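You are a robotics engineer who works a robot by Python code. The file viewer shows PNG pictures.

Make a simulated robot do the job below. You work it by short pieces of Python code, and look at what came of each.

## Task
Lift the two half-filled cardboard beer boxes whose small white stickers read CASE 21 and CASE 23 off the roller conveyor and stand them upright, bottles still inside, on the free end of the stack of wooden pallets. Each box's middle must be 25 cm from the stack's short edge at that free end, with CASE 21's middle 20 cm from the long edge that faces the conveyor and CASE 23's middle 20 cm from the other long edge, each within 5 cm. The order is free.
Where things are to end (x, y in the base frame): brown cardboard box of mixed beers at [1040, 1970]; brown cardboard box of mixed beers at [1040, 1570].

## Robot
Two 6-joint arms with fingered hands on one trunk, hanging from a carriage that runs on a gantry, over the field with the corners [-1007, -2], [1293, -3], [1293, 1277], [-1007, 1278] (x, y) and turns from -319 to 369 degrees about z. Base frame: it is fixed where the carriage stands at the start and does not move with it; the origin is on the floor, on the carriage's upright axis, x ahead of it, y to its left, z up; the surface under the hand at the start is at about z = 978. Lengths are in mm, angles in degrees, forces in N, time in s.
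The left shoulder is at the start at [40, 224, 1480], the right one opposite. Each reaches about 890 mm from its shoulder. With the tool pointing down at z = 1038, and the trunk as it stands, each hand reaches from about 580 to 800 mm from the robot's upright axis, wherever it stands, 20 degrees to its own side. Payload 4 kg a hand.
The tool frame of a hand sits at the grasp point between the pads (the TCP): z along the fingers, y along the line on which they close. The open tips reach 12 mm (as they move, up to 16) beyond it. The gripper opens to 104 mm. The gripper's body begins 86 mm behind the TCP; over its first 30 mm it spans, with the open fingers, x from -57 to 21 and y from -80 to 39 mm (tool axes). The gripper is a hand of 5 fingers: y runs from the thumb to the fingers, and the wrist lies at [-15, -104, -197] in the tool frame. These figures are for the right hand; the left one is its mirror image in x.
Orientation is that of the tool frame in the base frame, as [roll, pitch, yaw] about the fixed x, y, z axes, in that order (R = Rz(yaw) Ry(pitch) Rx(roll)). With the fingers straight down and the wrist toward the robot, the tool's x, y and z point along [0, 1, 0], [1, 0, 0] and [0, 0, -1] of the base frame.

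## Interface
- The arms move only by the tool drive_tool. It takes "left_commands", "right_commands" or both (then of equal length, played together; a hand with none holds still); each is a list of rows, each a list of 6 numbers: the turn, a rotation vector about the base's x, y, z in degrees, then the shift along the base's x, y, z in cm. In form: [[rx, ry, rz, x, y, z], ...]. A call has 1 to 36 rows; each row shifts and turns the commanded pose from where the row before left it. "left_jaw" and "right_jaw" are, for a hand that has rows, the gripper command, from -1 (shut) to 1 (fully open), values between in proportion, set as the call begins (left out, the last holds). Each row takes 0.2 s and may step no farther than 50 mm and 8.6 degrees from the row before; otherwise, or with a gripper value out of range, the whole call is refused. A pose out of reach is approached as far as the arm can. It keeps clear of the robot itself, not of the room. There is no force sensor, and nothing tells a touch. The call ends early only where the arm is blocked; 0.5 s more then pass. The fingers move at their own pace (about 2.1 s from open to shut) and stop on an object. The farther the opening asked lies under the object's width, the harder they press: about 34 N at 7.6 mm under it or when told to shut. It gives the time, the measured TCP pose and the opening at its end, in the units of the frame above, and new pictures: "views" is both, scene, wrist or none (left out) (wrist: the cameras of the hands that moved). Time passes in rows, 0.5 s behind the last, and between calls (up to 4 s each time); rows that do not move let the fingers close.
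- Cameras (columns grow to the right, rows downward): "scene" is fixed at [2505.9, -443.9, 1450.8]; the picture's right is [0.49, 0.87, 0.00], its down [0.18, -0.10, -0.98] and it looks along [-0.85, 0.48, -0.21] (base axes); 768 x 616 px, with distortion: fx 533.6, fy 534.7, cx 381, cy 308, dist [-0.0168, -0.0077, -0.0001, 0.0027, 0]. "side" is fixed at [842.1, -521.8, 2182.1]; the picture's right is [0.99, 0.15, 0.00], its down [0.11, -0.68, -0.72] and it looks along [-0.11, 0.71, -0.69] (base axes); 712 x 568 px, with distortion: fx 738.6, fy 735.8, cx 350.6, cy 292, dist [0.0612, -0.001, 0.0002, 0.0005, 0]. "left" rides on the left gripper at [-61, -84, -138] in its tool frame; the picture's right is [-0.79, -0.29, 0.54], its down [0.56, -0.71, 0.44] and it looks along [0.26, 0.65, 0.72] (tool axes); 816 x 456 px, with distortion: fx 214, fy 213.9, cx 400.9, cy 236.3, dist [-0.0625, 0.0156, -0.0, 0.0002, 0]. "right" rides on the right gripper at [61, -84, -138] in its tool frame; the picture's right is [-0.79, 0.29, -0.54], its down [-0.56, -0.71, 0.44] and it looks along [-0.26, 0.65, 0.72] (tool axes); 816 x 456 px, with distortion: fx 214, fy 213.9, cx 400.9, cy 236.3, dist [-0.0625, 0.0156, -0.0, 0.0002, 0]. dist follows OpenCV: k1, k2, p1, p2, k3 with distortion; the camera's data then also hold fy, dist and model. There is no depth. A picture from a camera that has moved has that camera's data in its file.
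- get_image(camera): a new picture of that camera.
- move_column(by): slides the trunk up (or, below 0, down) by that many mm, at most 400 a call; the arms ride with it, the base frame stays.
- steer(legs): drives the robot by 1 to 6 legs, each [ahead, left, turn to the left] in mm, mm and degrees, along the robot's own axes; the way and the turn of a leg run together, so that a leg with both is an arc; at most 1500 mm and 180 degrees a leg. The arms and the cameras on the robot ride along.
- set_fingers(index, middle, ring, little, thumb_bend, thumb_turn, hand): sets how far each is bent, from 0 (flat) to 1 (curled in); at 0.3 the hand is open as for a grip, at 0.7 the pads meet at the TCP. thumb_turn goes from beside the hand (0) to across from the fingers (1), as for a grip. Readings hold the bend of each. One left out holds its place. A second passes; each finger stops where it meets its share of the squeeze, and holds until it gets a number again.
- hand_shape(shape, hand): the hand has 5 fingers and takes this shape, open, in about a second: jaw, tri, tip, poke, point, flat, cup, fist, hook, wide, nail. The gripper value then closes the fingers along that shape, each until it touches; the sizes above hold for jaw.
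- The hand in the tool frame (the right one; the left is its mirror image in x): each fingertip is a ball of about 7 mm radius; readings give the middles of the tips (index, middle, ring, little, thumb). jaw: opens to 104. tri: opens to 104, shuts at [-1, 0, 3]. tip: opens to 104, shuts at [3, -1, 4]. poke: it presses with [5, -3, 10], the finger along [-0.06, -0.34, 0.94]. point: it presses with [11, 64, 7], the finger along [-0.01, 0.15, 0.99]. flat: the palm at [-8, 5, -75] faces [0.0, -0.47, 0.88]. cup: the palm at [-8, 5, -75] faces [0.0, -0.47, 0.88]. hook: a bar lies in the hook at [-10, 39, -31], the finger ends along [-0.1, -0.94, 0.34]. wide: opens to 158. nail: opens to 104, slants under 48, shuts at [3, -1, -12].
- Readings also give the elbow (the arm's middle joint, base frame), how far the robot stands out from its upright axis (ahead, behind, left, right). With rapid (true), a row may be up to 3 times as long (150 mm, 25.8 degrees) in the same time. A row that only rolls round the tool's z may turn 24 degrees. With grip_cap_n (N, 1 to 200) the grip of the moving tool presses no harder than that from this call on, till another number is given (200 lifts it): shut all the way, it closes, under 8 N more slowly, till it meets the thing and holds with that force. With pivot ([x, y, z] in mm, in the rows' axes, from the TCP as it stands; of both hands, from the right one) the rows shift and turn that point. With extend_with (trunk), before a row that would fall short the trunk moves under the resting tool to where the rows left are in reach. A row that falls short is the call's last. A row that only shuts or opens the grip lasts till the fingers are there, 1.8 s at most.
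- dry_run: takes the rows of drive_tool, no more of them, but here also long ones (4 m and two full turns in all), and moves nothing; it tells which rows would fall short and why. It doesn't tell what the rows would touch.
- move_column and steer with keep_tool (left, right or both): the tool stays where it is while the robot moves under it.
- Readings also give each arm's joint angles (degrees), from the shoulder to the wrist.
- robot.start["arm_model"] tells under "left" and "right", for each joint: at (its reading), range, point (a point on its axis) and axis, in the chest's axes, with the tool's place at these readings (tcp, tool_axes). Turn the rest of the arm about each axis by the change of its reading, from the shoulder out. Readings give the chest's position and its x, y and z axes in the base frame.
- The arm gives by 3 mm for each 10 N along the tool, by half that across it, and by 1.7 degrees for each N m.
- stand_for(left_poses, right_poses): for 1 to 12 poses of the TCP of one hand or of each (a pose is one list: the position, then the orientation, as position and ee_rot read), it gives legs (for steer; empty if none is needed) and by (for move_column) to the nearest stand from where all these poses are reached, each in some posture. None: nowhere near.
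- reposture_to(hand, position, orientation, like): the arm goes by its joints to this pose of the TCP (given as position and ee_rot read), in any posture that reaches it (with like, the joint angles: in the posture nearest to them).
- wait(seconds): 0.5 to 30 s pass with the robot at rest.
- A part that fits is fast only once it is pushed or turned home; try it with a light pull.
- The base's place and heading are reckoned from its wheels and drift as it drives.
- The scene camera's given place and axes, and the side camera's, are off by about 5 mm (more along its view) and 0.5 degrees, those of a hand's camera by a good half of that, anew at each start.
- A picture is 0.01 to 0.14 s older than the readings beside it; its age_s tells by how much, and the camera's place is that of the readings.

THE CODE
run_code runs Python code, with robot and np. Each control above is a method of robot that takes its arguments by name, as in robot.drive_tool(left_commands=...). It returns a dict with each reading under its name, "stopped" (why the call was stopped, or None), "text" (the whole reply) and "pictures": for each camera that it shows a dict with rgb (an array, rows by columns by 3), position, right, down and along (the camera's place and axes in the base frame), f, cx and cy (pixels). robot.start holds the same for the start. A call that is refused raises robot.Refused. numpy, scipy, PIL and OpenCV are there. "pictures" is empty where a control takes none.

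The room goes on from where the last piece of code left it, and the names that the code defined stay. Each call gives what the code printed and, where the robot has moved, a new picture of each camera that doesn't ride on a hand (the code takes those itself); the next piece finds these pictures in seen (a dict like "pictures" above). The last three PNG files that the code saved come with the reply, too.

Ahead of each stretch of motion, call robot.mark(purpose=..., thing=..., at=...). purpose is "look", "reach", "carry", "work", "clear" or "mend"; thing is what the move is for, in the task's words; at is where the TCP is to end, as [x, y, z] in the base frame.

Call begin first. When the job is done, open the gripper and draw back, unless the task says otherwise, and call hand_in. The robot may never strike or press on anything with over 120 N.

Request:
begin()

```text
The code runs in /workdir/runs/start0.
time_s: 0.0
left_position: [456.5, 416.6, 1230.3]
left_ee_rot: [180.0, -0.1, 90.0]
left_grip_width: 103.9
left_shape: jaw
left_bend: [0.3, 0.3, 0.3, 0.3, 0.3, 0.98]
left_fingertips: [[-11.1, 58.2, 2.1], [9.8, 58.7, 3.0], [30.7, 59.2, -0.3], [54.8, 55.6, -18.3], [1.0, -59.1, 1.9]]
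left_joint angles: [-7.3, 75.7, 0.0, 130.2, 49.8, -65.2, 43.5]
left_elbow: [58.9, 556.4, 1392.7]
right_position: [591.2, -424.4, 1245.9]
right_ee_rot: [-179.9, 0.0, 90.0]
right_grip_width: 103.4
right_shape: jaw
right_bend: [0.3, 0.3, 0.3, 0.3, 0.3, 0.98]
right_fingertips: [[10.5, 57.7, 2.4], [-9.2, 58.4, 3.9], [-31.3, 58.9, 0.0], [-55.0, 55.5, -17.4], [0.0, -58.4, 2.2]]
right_joint angles: [35.3, 28.3, 0.0, 98.7, 28.4, -96.0, 4.1]
right_elbow: [240.0, -388.2, 1249.6]
trunk travel left (down, up): [-653.0, 147.0]
robot x, y, heading: [-0.6, -0.0, 0.0]
stands out: [668.0, 94.0, 634.0, 488.0]
chest position: [-0.8, 0.5, 1480.2]
chest axes: [[1.0, 0.0, 0.0], [0.0, 1.0, 0.0], [0.0, 0.0, 1.0]]
at 0 s; pictures: scene, side
```

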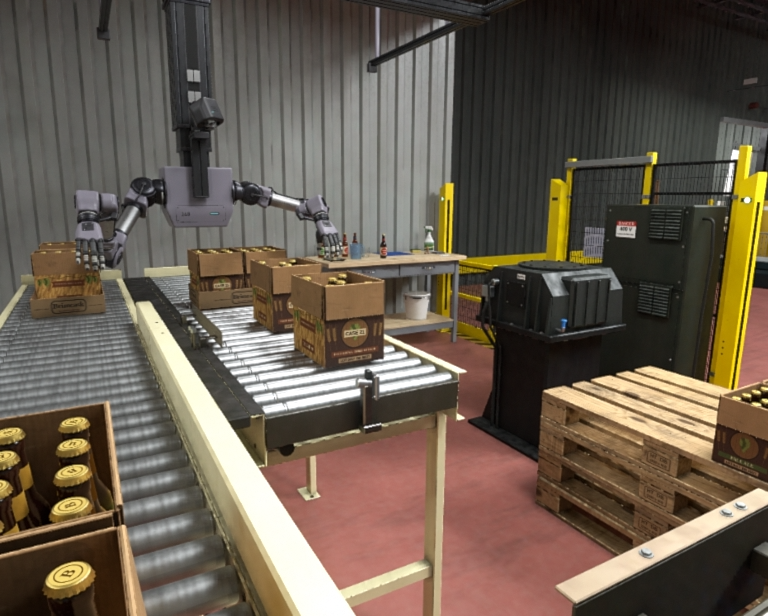

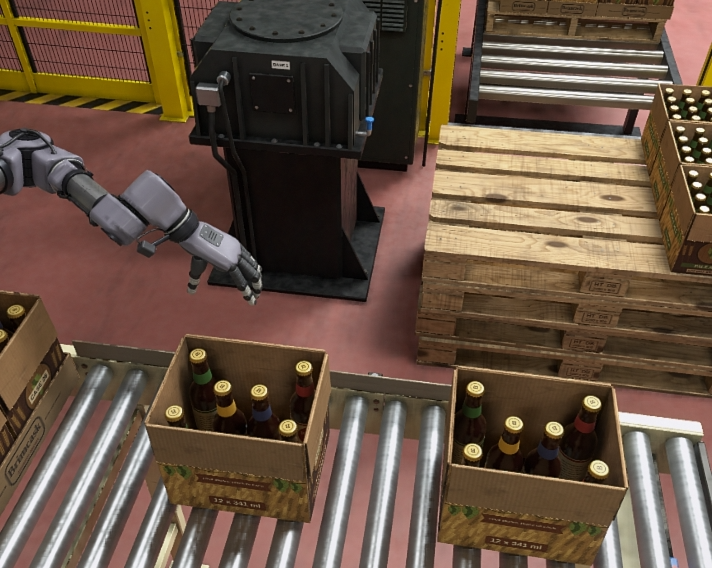

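```python
import json, os, cv2
from PIL import Image
print(os.getcwd())
st=robot.start
print([k for k in st.keys()])
print(json.dumps(st['arm_model'],default=lambda o:np.array(o).tolist()))
for k,p in st['pictures'].items():
    print(k,{a:(b if a!='rgb' else b.shape) for a,b in p.items()})
pl=robot.get_image(camera='left')['pictures']['left']
pr=robot.get_image(camera='right')['pictures']['right']
for p in (pl,pr): print({a:(b if a!='rgb' else b.shape) for a,b in p.items()})
def sv(p,name,s=2,box=None):
    im=Image.fromarray(p['rgb'])
    if box: im=im.crop(box)
    im=im.resize((int(im.width*s),int(im.height*s)),Image.LANCZOS); im.save(name)
sv(pl,'l.png');sv(pr,'r.png');sv(st['pictures']['scene'],'s.png',5,(170,220,420,390))
```

```text
/workdir/runs/start0
['stopped', 'text', 'time_s', 'left_position', 'left_ee_rot', 'left_grip_width', 'left_shape', 'left_bend', 'left_fingertips', 'left_joint angles', 'left_elbow', 'right_position', 'right_ee_rot', 'right_grip_width', 'right_shape', 'right_bend', 'right_fingertips', 'right_joint angles', 'right_elbow', 'trunk travel left (down, up)', 'robot x, y, heading', 'stands out', 'chest position', 'chest axes', 'pictures', 'arm_model']
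{"left": {"at": [-7.33, 75.71, 0.0, 130.17, 49.81, -65.19, 43.53], "range": [[-66.0, 170.0], [-23.0, 147.0], [0.0, 0.0], [2.0, 144.0], [-164.0, 164.0], [-115.0, 115.0], [-172.0, 172.0]], "point": [[40.0, 152.4, 0.0], [40.0, 223.0, 0.0], [36.7, 323.0, -25.3], [59.2, 556.5, -88.1], [154.7, 517.1, -90.3], [352.6, 431.2, -51.7], [385.7, 431.2, -95.6]], "axis": [[0.0, -1.0, 0.0], [0.9918, 0.0, -0.1276], [0.0, 0.0, 0.0], [-0.1237, -0.2468, -0.9611], [-0.7782, 0.6251, -0.0604], [-0.5501, -0.725, -0.4144], [-0.6014, -0.0004, 0.799]], "slides": [false, false, false, false, false, false, false], "tcp": [457.0, 416.3, -249.0], "tool_axes": [[-0.0002, 1.0, 0.0003], [1.0, 0.0002, -0.0005], [-0.0005, 0.0003, -1.0]]}, "right": {"at": [35.31, 28.25, 0.0, 98.73, 28.39, -96.01, 4.09], "range": [[-66.0, 170.0], [-23.0, 147.0], [0.0, 0.0], [2.0, 144.0], [-164.0, 164.0], [-115.0, 115.0], [-172.0, 172.0]], "point": [[40.0, -152.3, 0.0], [40.0, -223.0, 0.0], [92.6, -271.9, -74.2], [239.9, -385.9, -229.9], [331.0, -392.9, -181.5], [487.8, -440.3, -35.8], [520.8, -440.3, -79.8]], "axis": [[0.0, -1.0, 0.0], [-0.8161, 0.0, -0.578], [0.0, 0.0, 0.0], [-0.2736, -0.8809, 0.3863], [0.7293, 0.0718, 0.6804], [0.0575, -0.9974, 0.0437], [0.6016, -0.0003, -0.7988]], "slides": [false, false, false, false, false, false, false], "tcp": [592.2, -425.4, -233.1], "tool_axes": [[-0.0005, 1.0, -0.0007], [1.0, 0.0005, -0.0002], [-0.0002, -0.0007, -1.0]]}}
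scene {'position': array([2505.9, -443.9, 1450.8]), 'right': array([0.4875, 0.8731, 0.    ]), 'down': array([ 0.1809, -0.101 , -0.9783]), 'along': array([-0.8542,  0.477 , -0.2072]), 'f': 533.6, 'cx': 381.0, 'cy': 308.0, 'fy': 534.7, 'dist': array([-0.0168, -0.0077, -0.0001,  0.0027,  0.    ]), 'model': 'radial', 'age_s': 0.046, 'rgb': (616, 768, 3)}
right {'position': array([ 508.6, -363.5, 1384.6]), 'right': array([ 0.2884, -0.7887,  0.5429]), 'down': array([-0.7065, -0.558 , -0.4353]), 'along': array([ 0.6463, -0.258 , -0.7182]), 'f': 214.0, 'cx': 400.9, 'cy': 236.3, 'fy': 213.9, 'dist': array([-0.0625,  0.0156, -0.    ,  0.0002,  0.    ]), 'model': 'radial', 'age_s': 0.028, 'rgb': (456, 816, 3)}
left {'position': array([ 373.6,  356.1, 1368.8]), 'right': array([-0.2886, -0.7882, -0.5434]), 'down': array([-0.707 ,  0.5582, -0.4342]), 'along': array([ 0.6457,  0.2589, -0.7184]), 'f': 214.0, 'cx': 400.9, 'cy': 236.3, 'fy': 213.9, 'dist': array([-0.0625,  0.0156, -0.    ,  0.0002,  0.    ]), 'model': 'radial', 'age_s': 0.039, 'rgb': (456, 816, 3)}
side {'position': array([ 842.1, -521.8, 2182.1]), 'right': array([0.9881, 0.1539, 0.    ]), 'down': array([ 0.1066, -0.6843, -0.7214]), 'along': array([-0.111 ,  0.7128, -0.6925]), 'f': 738.6, 'cx': 350.6, 'cy': 292.0, 'fy': 735.8, 'dist': array([ 0.0612, -0.001 ,  0.0002,  0.0005,  0.    ]), 'model': 'radial', 'age_s': 0.033, 'rgb': (568, 712, 3)}
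{'position': array([ 373.6,  356.1, 1368.8]), 'right': array([-0.2886, -0.7882, -0.5434]), 'down': array([-0.707 ,  0.5582, -0.4342]), 'along': array([ 0.6457,  0.2589, -0.7184]), 'f': 214.0, 'cx': 400.9, 'cy': 236.3, 'fy': 213.9, 'dist': array([-0.0625,  0.0156, -0.    ,  0.0002,  0.    ]), 'model': 'radial', 'age_s': 0.039, 'rgb': (456, 816, 3)}
{'position': array([ 508.6, -363.5, 1384.6]), 'right': array([ 0.2884, -0.7887,  0.5429]), 'down': array([-0.7065, -0.558 , -0.4353]), 'along': array([ 0.6463, -0.258 , -0.7182]), 'f': 214.0, 'cx': 400.9, 'cy': 236.3, 'fy': 213.9, 'dist': array([-0.0625,  0.0156, -0.    ,  0.0002,  0.    ]), 'model': 'radial', 'age_s': 0.028, 'rgb': (456, 816, 3)}
at 0 s; pictures: l.png, r.png, s.png
```

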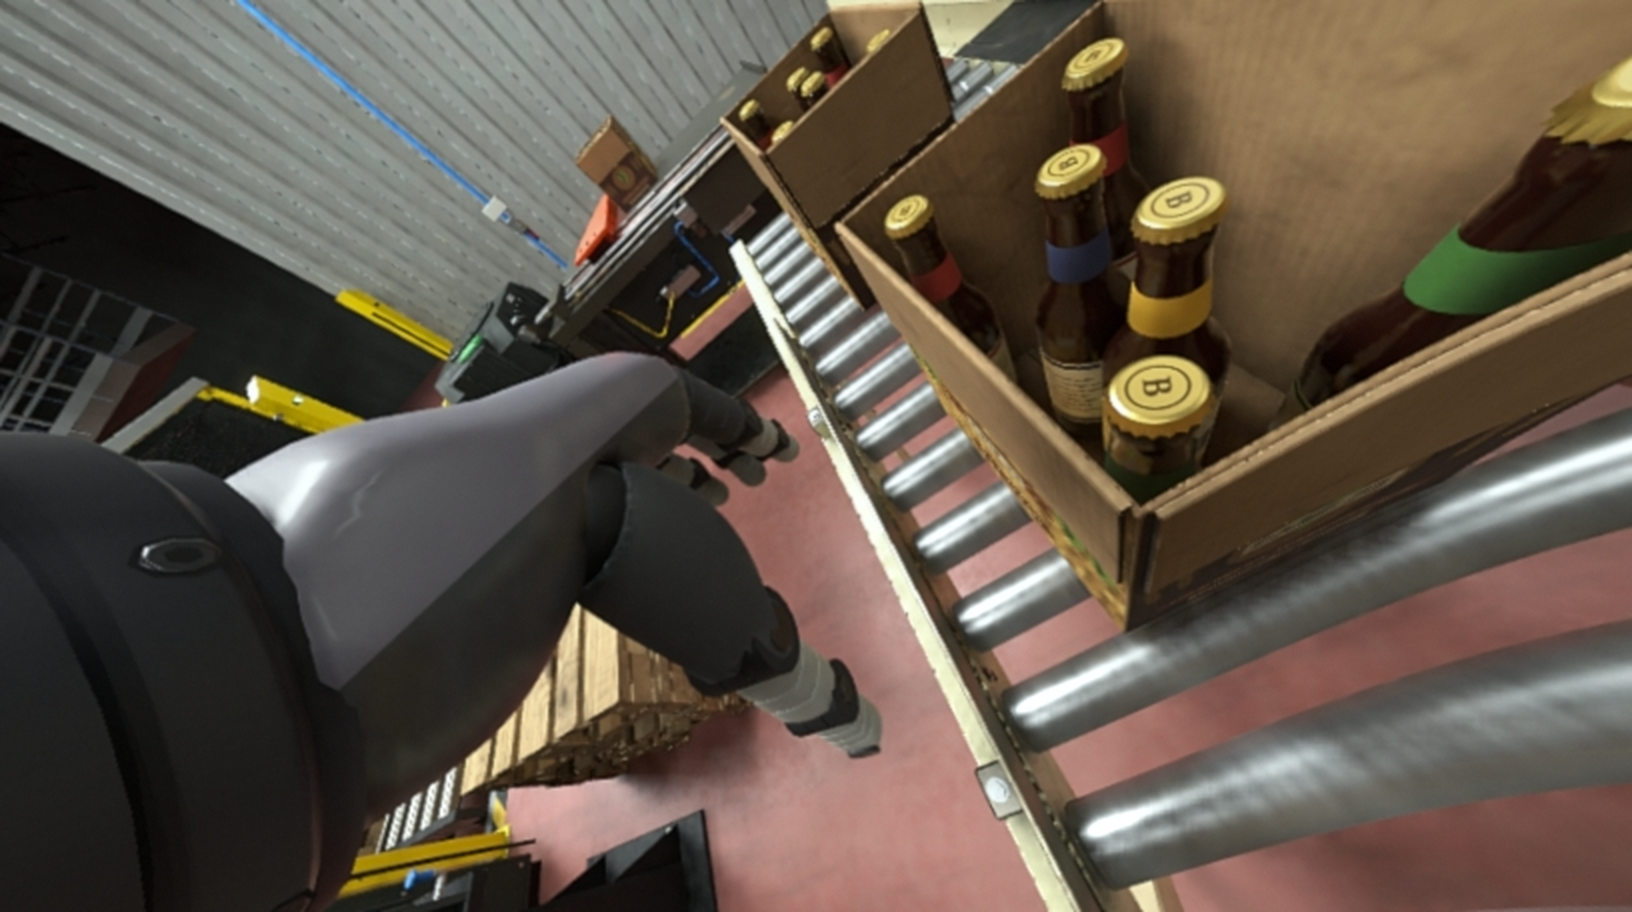

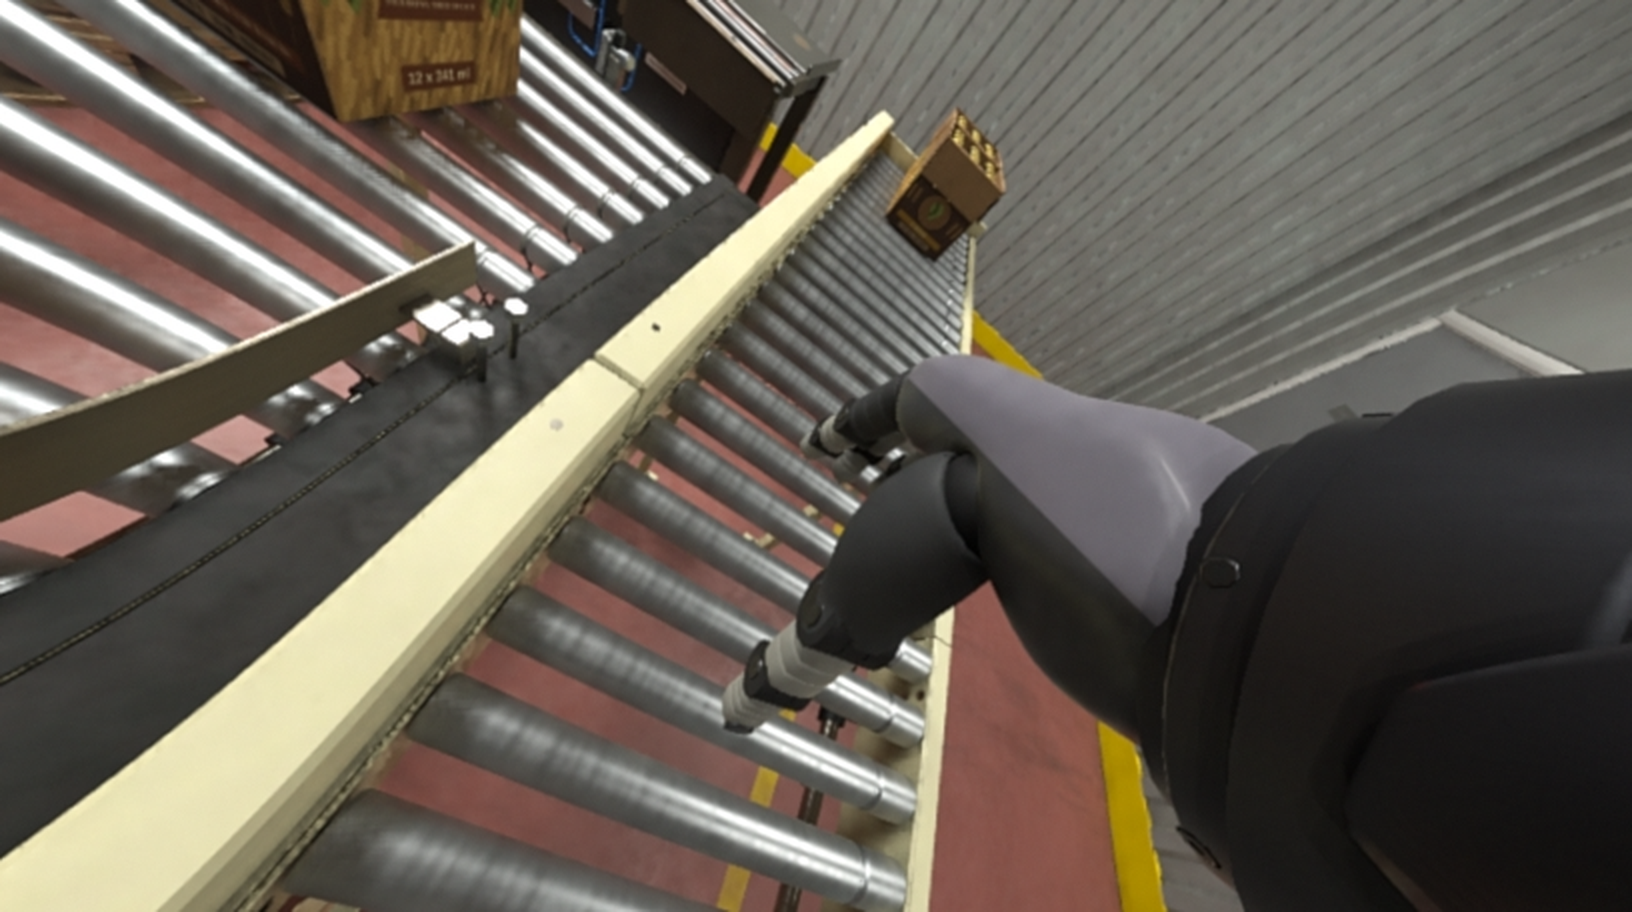

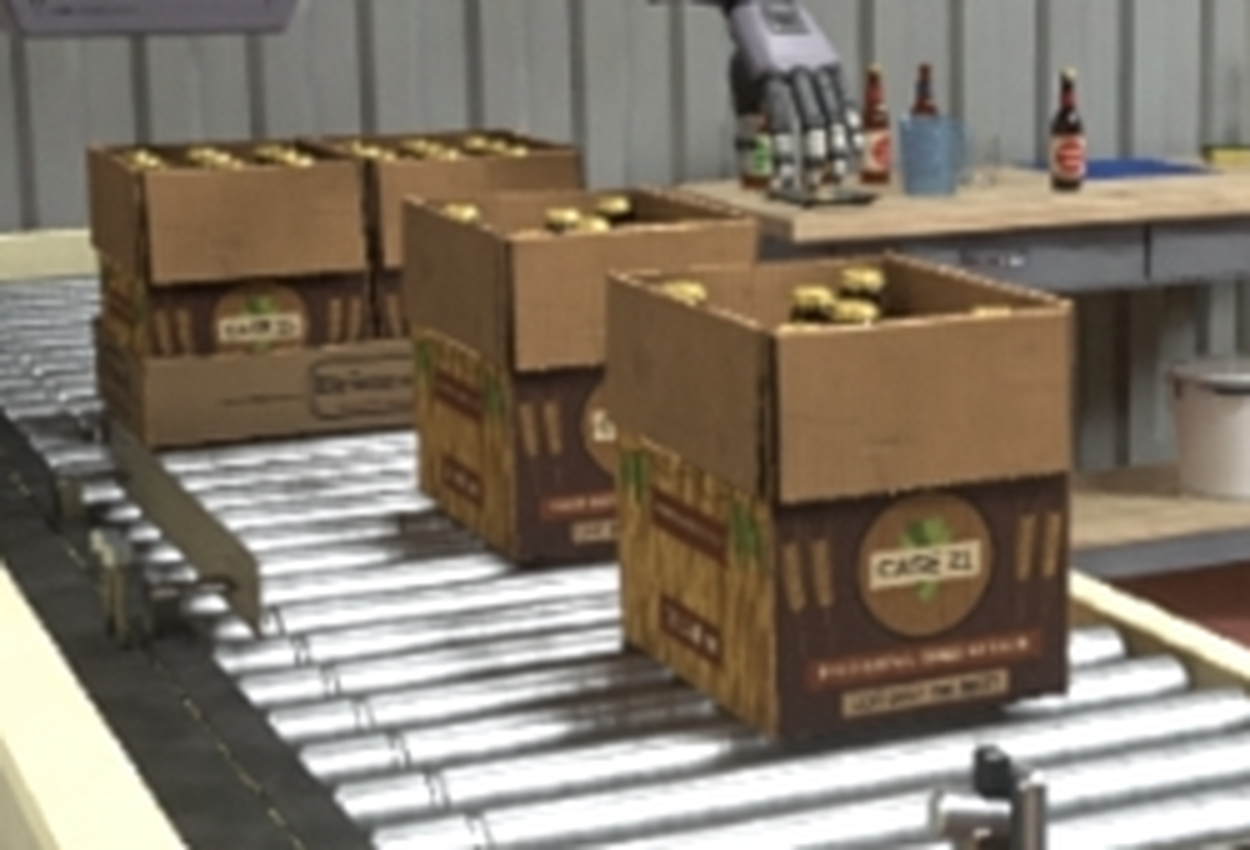

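```python
S=st['pictures']['scene']; D=st['pictures']['side']
acc=[robot.get_image(camera='scene')['pictures']['scene']['rgb'].astype(float) for i in range(6)]
Sa=dict(S); Sa['rgb']=np.mean(acc,0).astype(np.uint8)
acc=[robot.get_image(camera='side')['pictures']['side']['rgb'].astype(float) for i in range(6)]
Da=dict(D); Da['rgb']=np.mean(acc,0).astype(np.uint8)
sv(Sa,'a.png',10,(270,260,400,380))
sv(Da,'b.png',4,(120,320,360,540))
sv(Da,'c.png',4,(420,350,660,568))
```

```text
at 0 s; pictures: a.png, b.png, c.png
```

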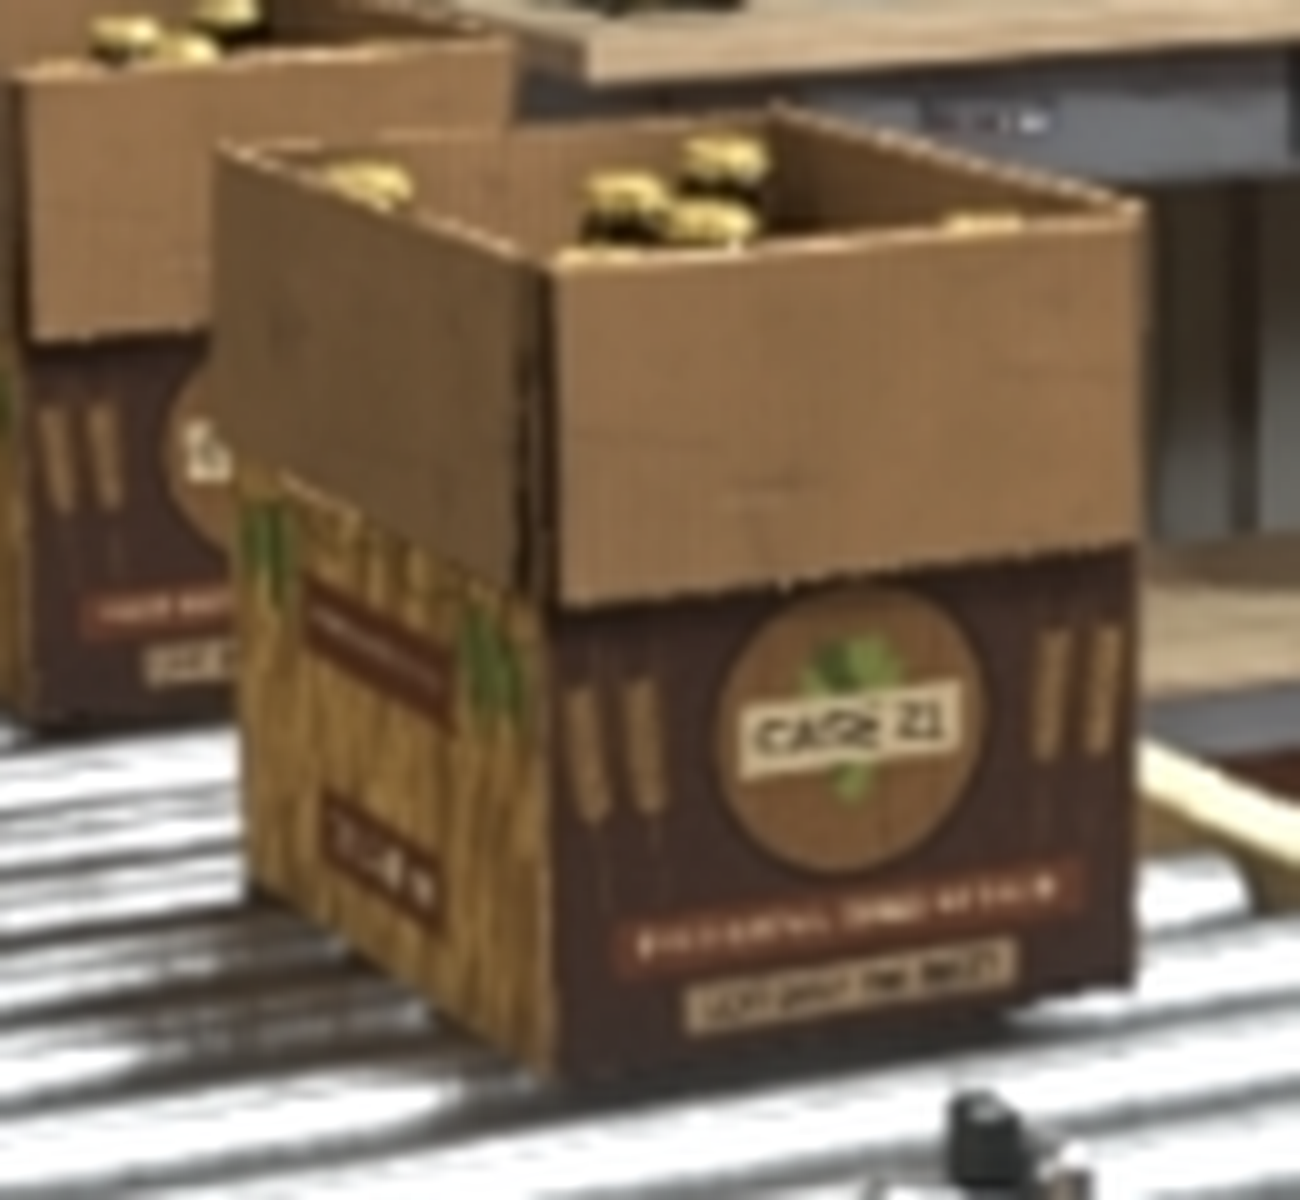

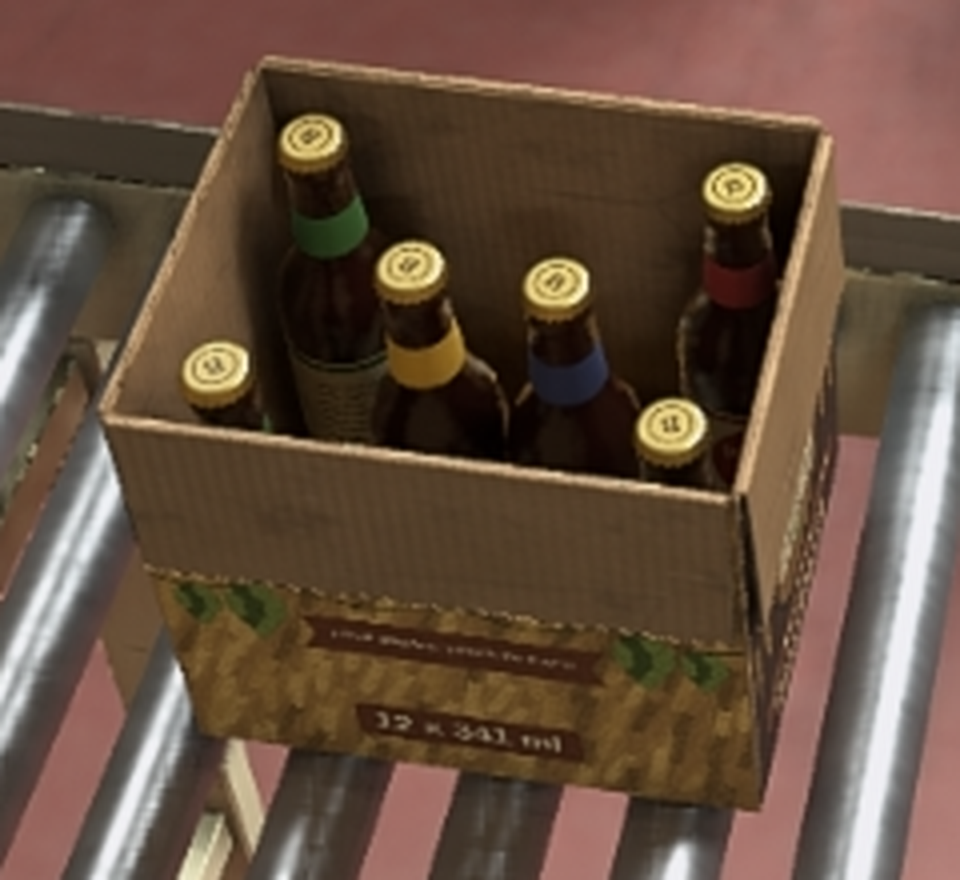

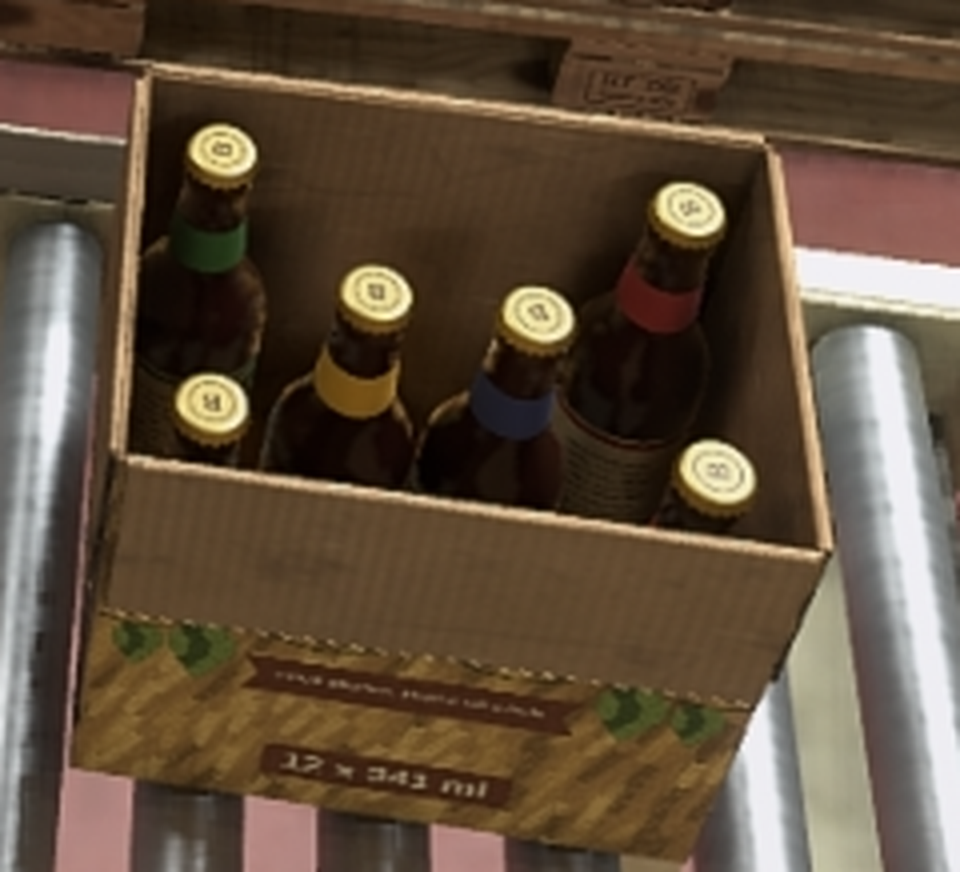

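```python
def K(p): return np.array([[p['f'],0,p['cx']],[0,p.get('fy',p['f']),p['cy']],[0,0,1.]])
def ray(p,u,v):
    n=cv2.undistortPointsIter(np.array([[[u,v]]],float),K(p),np.array(p['dist'],float),None,None,(3,100,1e-9))[0,0]
    d=n[0]*np.array(p['right'])+n[1]*np.array(p['down'])+np.array(p['along'])
    return np.array(p['position'],float),d/np.linalg.norm(d)
def proj(p,P):
    P=np.atleast_2d(np.array(P,float))-np.array(p['position'])
    C=np.stack([P@np.array(p['right']),P@np.array(p['down']),P@np.array(p['along'])],1)
    return cv2.projectPoints(C,np.zeros(3),np.zeros(3),K(p),np.array(p['dist'],float))[0][:,0]
def onz(p,u,v,z):
    o,d=ray(p,u,v); return o+d*(z-o[2])/d[2]
def tri(*obs):
    A=np.zeros((3,3));b=np.zeros(3);rs=[]
    for p,u,v in obs:
        o,d=ray(p,u,v);M=np.eye(3)-np.outer(d,d);A+=M;b+=M@o;rs.append((o,M))
    X=np.linalg.solve(A,b)
    return X.round(1),[round(float(np.linalg.norm(M@(X-o))),1) for o,M in rs]
def z2(x,y,s,box): return (box[0]+x/s-0.5,box[1]+y/s-0.5)
a=lambda x,y:z2(x,y,10,(270,260)); b=lambda x,y:z2(x,y,4,(120,320)); c=lambda x,y:z2(x,y,4,(420,350))
print('box21 top')
print('x-,y-',tri((S,*a(220,148)),(D,*c(118,458))))
print('x+,y-',tri((S,*a(548,262)),(D,*c(828,556))))
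print('x+,y+',tri((S,*a(1142,205)),(D,*c(772,142))))
print('x-,y+',tri((S,*a(778,105)),(D,*c(143,66))))
print('bottom x+y-',tri((S,*a(550,1085)),(D,*c(688,862))))
print('bottom x-y-',tri((S,*a(245,885)),(D,*c(72,765))))
s5=lambda x,y:z2(x,y,5,(170,220))
print('box23 top')
print('x-,y-',tri((S,*s5(403,198)),(D,*b(103,415)),(pl,1630/2,255/2)))
print('x-,y-',tri((S,*s5(403,198)),(D,*b(103,415))))
print('x+,y-',tri((S,*s5(512,238)),(D,*b(738,497))))
print('x+,y+',tri((S,*s5(757,219)),(D,*b(828,125))),tri((S,*s5(757,219)),(D,*b(828,125)),(pl,838/2,226/2)))
print('x-,y+',tri((S,*s5(648,188)),(D,*b(262,60))),tri((D,*b(262,60)),(pl,1140/2,512/2)))
print('bottom x+y-',tri((S,*s5(517,562)),(D,*b(758,810))))
print('bottom x-y-',tri((S,*s5(420,492)),(D,*b(200,735))))
sv(Sa,'a.png',5,(520,340,768,570))
sv(Da,'b.png',4,(400,70,712,400))
sv(Sa,'c.png',12,(180,240,300,340))
```

```text
box21 top
x-,y- (array([ 892.9,  130. , 1203.6]), [0.9, 0.9])
x+,y- (array([1153.7,  130.8, 1204.5]), [0.1, 0.1])
x+,y+ (array([1151.7,  323.4, 1207.1]), [2.5, 2.5])
x-,y+ (array([ 892.2,  328.1, 1204.1]), [1.2, 1.2])
bottom x+y- (array([1153.4,  127.2,  967.2]), [1.5, 1.5])
bottom x-y- (array([894. , 130.8, 960.5]), [2.4, 2.4])
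box23 top
x-,y- (array([ 412.7,  145. , 1190.2]), [19.1, 12.2, 28.4])
x-,y- (array([ 406.1,  132.4, 1202.3]), [1.3, 1.3])
x+,y- (array([ 665.3,  136.8, 1199. ]), [0.8, 0.8])
x+,y+ (array([ 665.9,  328.3, 1202.6]), [2.2, 2.2]) (array([ 673.8,  319.7, 1212.2]), [10.1, 6.0, 8.9])
x-,y+ (array([ 404.9,  337.2, 1197.2]), [1.2, 1.2]) (array([ 415.5,  315.1, 1220.8]), [0.1, 0.1])
bottom x+y- (array([664.7, 131.8, 962.1]), [0.7, 0.7])
bottom x-y- (array([405.7, 132.4, 961.4]), [0.8, 0.8])
at 0 s; pictures: a.png, b.png, c.png
```

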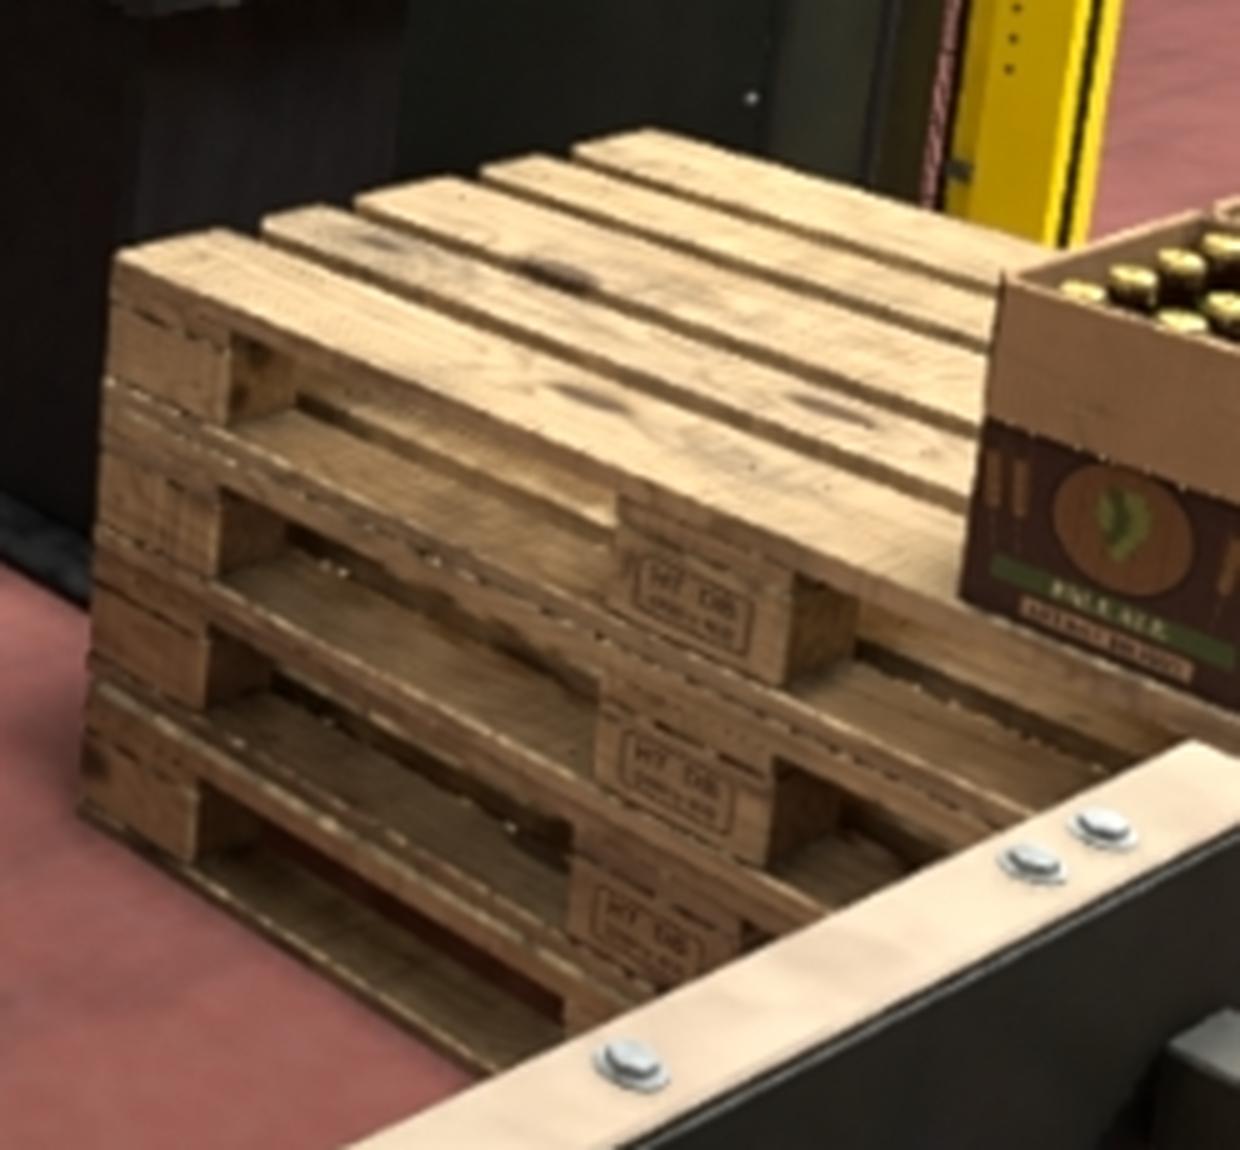

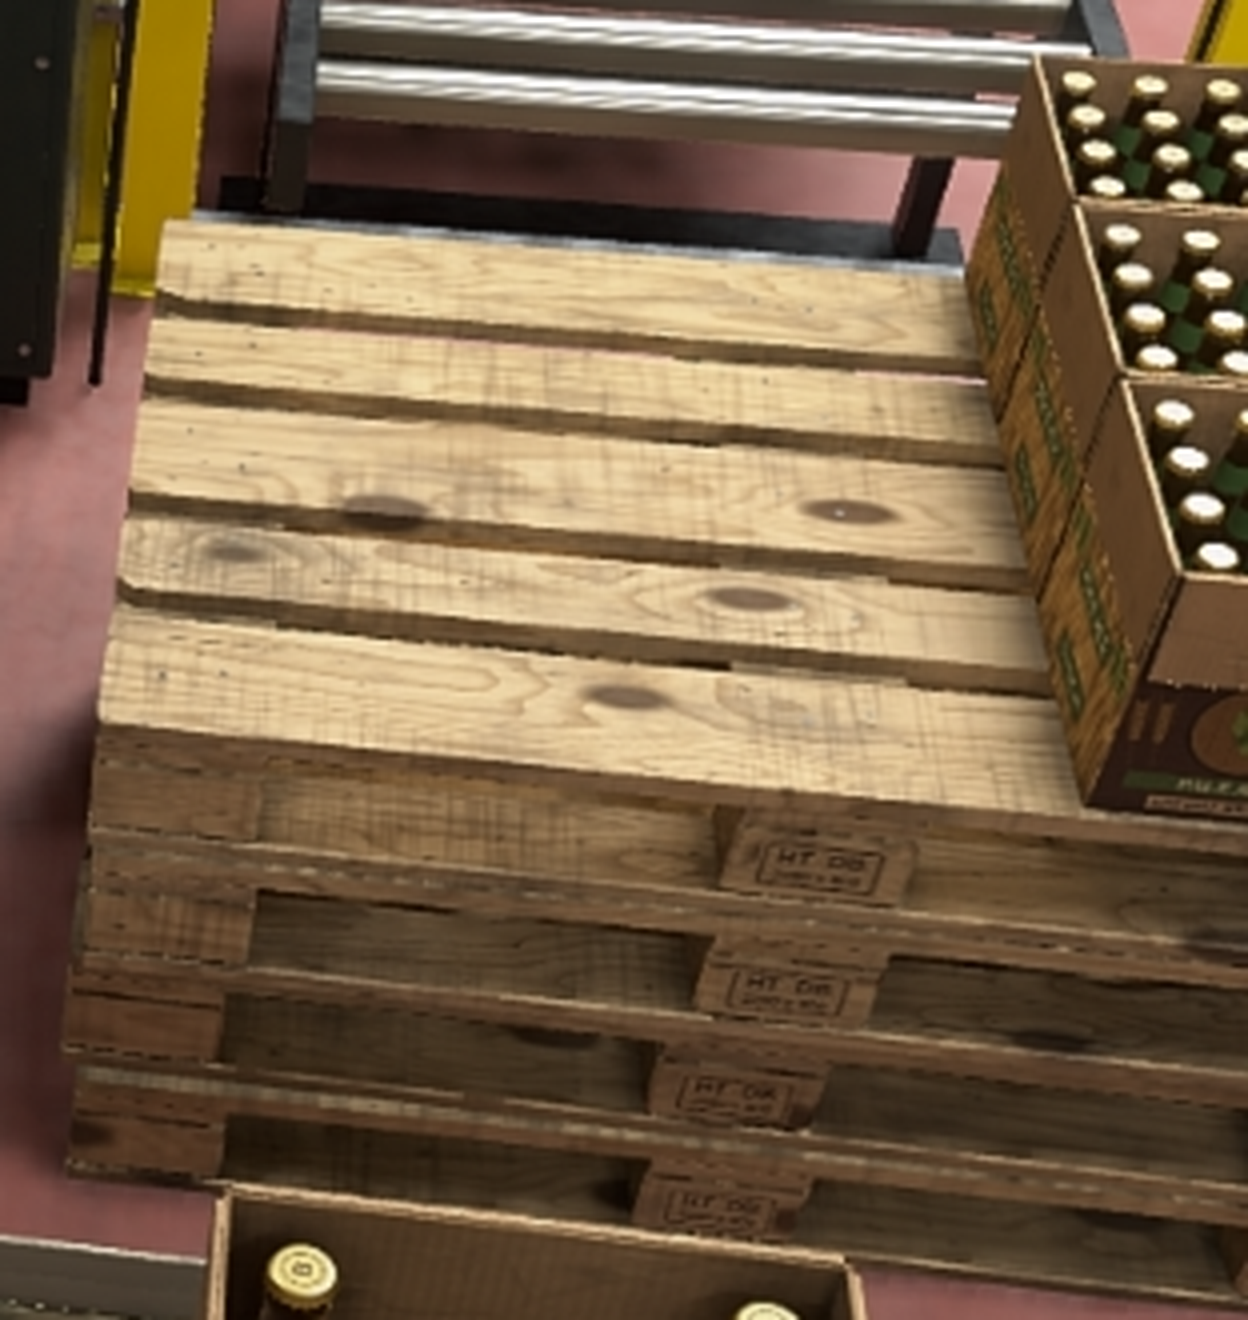

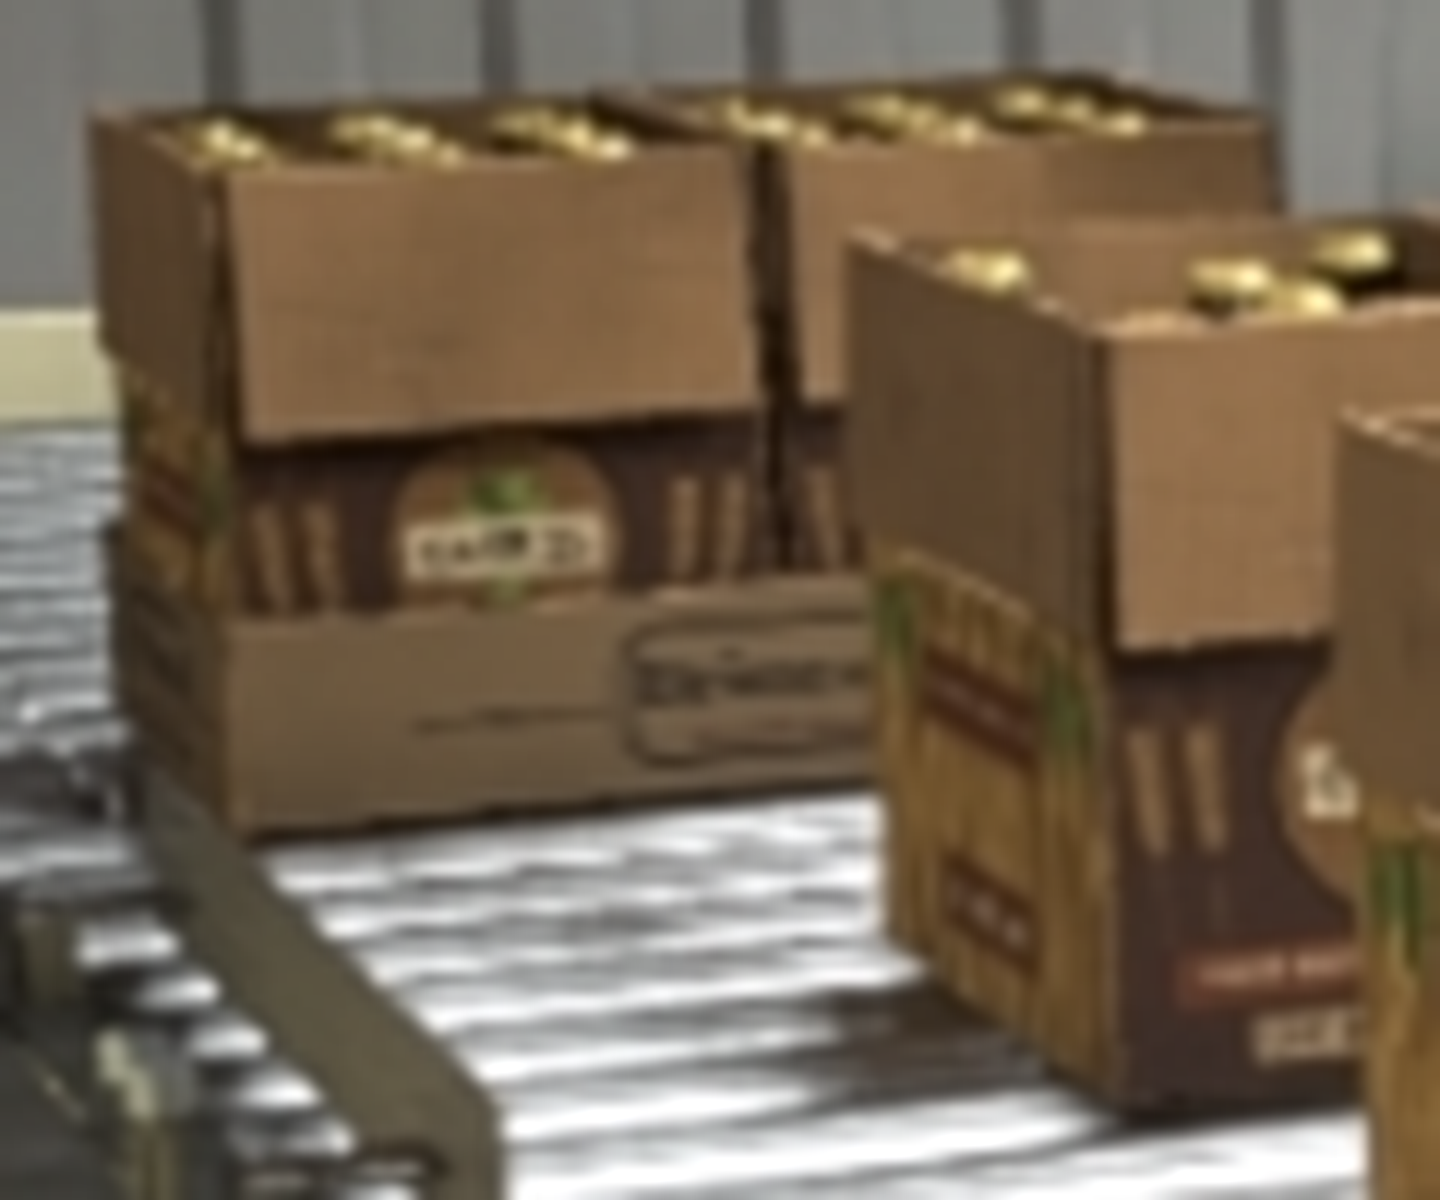

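```python
a=lambda x,y:z2(x,y,5,(520,340)); b=lambda x,y:z2(x,y,4,(400,70))
print('near corner',tri((S,*a(116,256)),(D,*b(100,720))))
print('far corner',tri((S,*a(648,128)),(D,*b(165,220))))
print('knot',tri((S,*a(592,397)),(D,*b(628,696))),tri((S,*a(828,410)),(D,*b(750,598))),tri((S,*a(372,240)),(D,*b(232,550))))
print('box corner bottom',tri((S,*a(960,598)),(D,*b(1087,805))))
print('box corner top',tri((S,*a(1003,275)),(D,*b(1180,572))))
print('floor corner',tri((S,*a(80,812)),(D,*b(68,1170))))
print('valve',tri((S,563.5,321),(D,370,120)))
print('ped corner',tri((S,548,336),(D,362,158)))
sv(Sa,'a.png',5,(450,230,660,470))
sv(Da,'b.png',4,(170,0,440,310))
```

```text
near corner (array([ 794.3, 1393.1,  550.2]), [6.7, 6.7])
far corner (array([ 792.7, 2195.4,  550.6]), [9.5, 9.5])
knot (array([1231.7, 1484.7,  555.3]), [7.6, 7.6]) (array([1341.2, 1635.6,  554.2]), [9.3, 9.3]) (array([ 890.6, 1634.1,  556.1]), [10.0, 10.0])
box corner bottom (array([1584.8, 1393.8,  559.7]), [8.4, 8.4])
box corner top (array([1581.9, 1393.7,  796.5]), [7.5, 7.5])
floor corner (array([ 803.1, 1387.8,  -26.7]), [8.0, 8.0])
valve (array([ 550. , 1777.2,  795.9]), [9.4, 9.4])
ped corner (array([ 541.6, 1669.1,  717.4]), [0.2, 0.2])
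at 0 s; pictures: a.png, b.png
```

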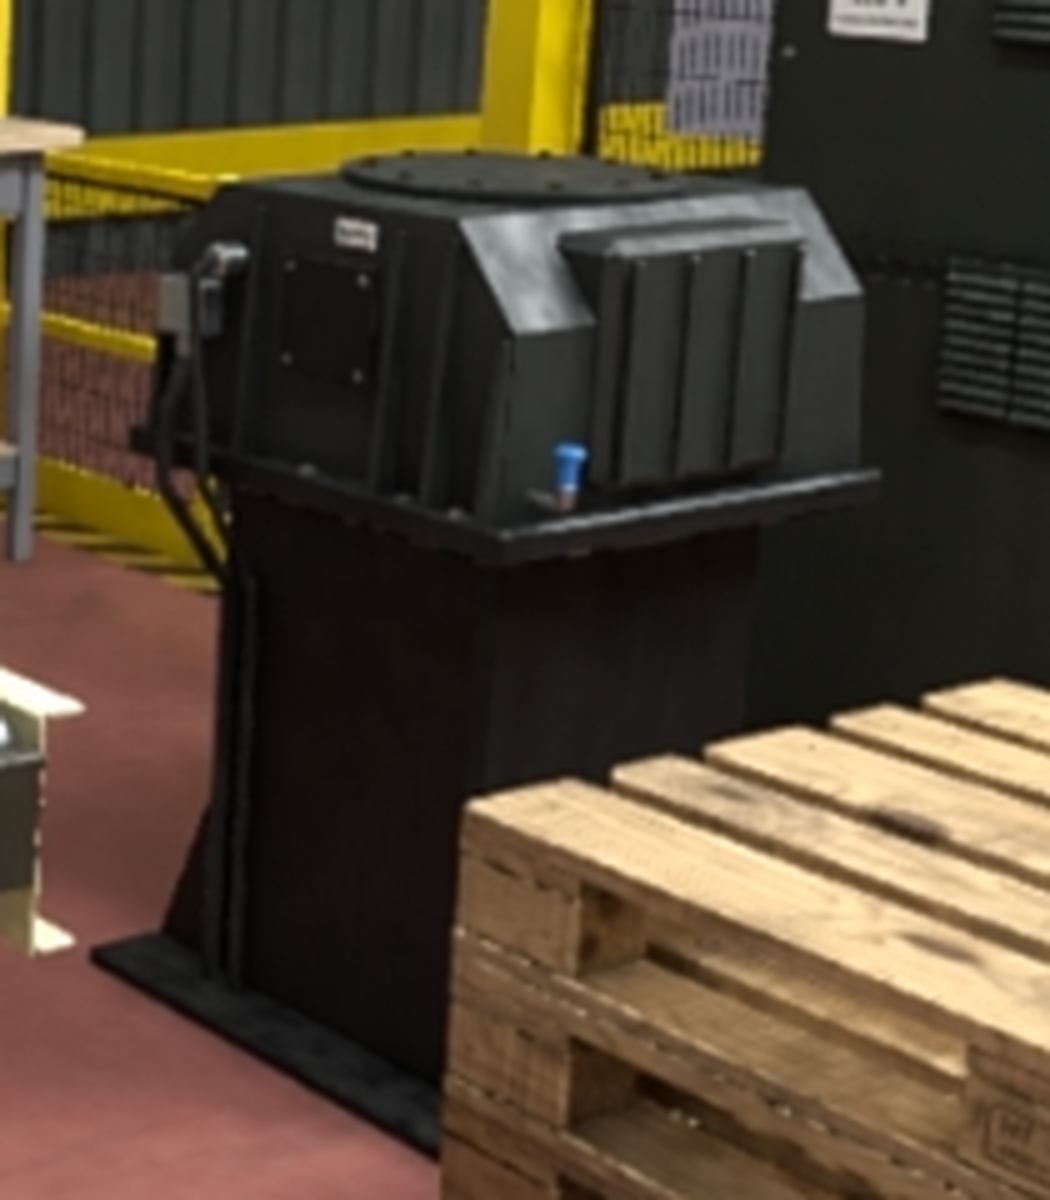

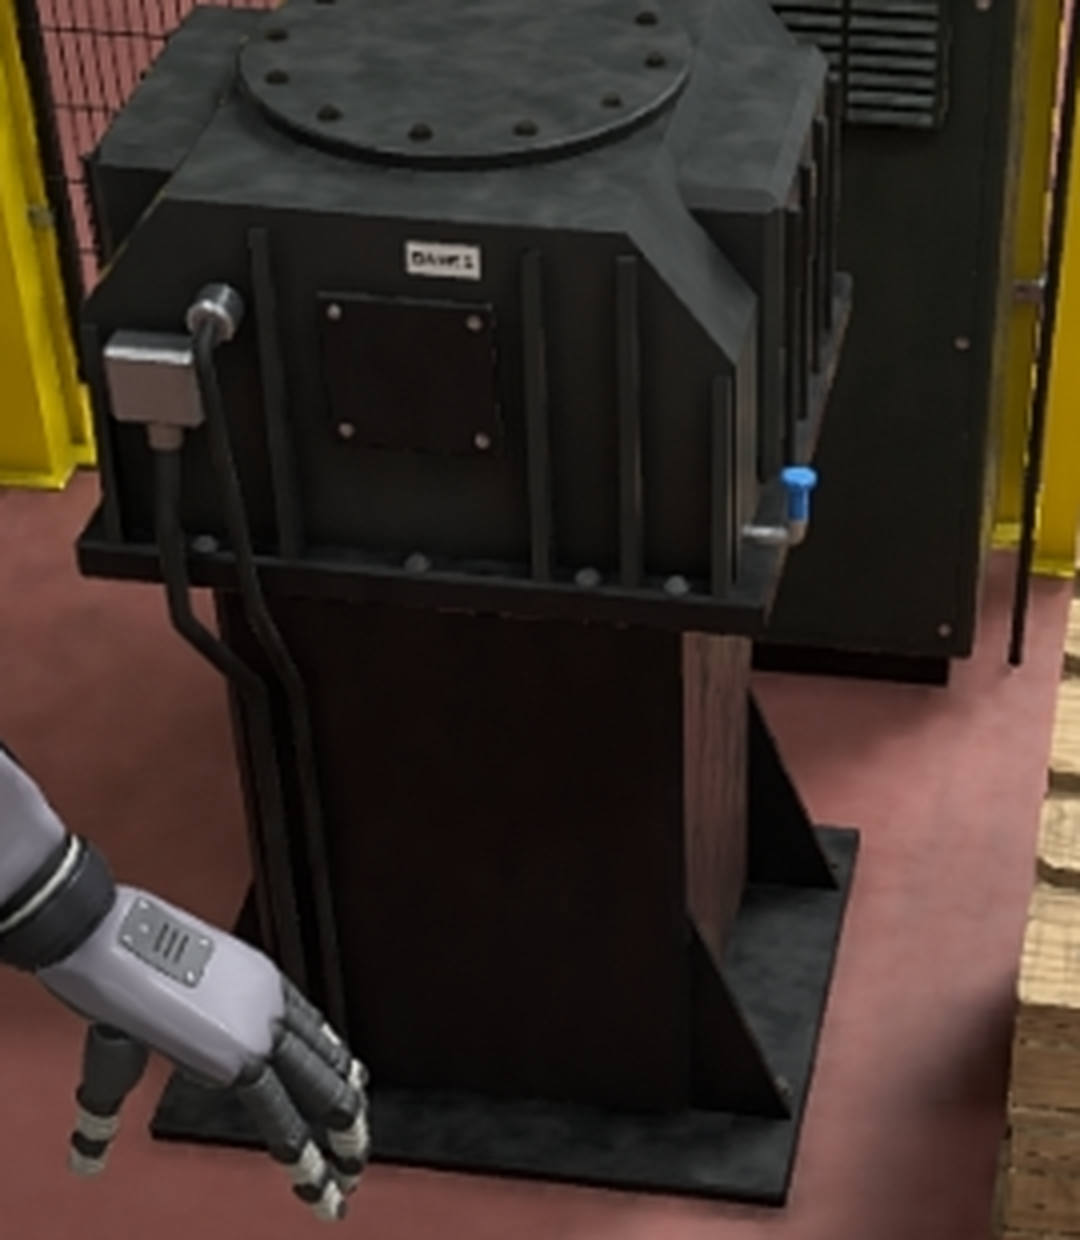

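```python
from scipy.optimize import least_squares
from scipy.spatial.transform import Rotation as Rot
def Rm(e): return Rot.from_euler('xyz',e,degrees=True).as_matrix()
def tips(r,h): return np.array(r[h+'_position'])+np.array(r[h+'_fingertips'])@Rm(r[h+'_ee_rot']).T
def mark(p,pts,name,s,box,col=(255,0,0),lines=None):
    im=np.array(Image.fromarray(p['rgb']).crop(box).resize((int((box[2]-box[0])*s),int((box[3]-box[1])*s)),Image.LANCZOS))
    uv=(proj(p,pts)+0.5-np.array(box[:2]))*s
    for u,v in uv:
        if abs(u)<1e4 and abs(v)<1e4: cv2.circle(im,(int(u),int(v)),3,col,-1)
    Image.fromarray(im).save(name)
mark(Da,tips(st,'left'),'a.png',10,(175,240,275,320))
mark(Sa,tips(st,'left'),'b.png',14,(300,215,360,275))
print(tips(st,'left'))
sv(pl,'c.png',4,(340,0,680,330))
```

```text
[[ 514.7         405.5036821  1228.18063005]
 [ 515.2         426.40522106 1227.31710879]
 [ 515.7         447.29942964 1230.65358112]
 [ 512.1         471.36797703 1248.69561612]
 [ 397.4         417.6033146  1228.40174822]]
at 0 s; pictures: a.png, b.png, c.png
```

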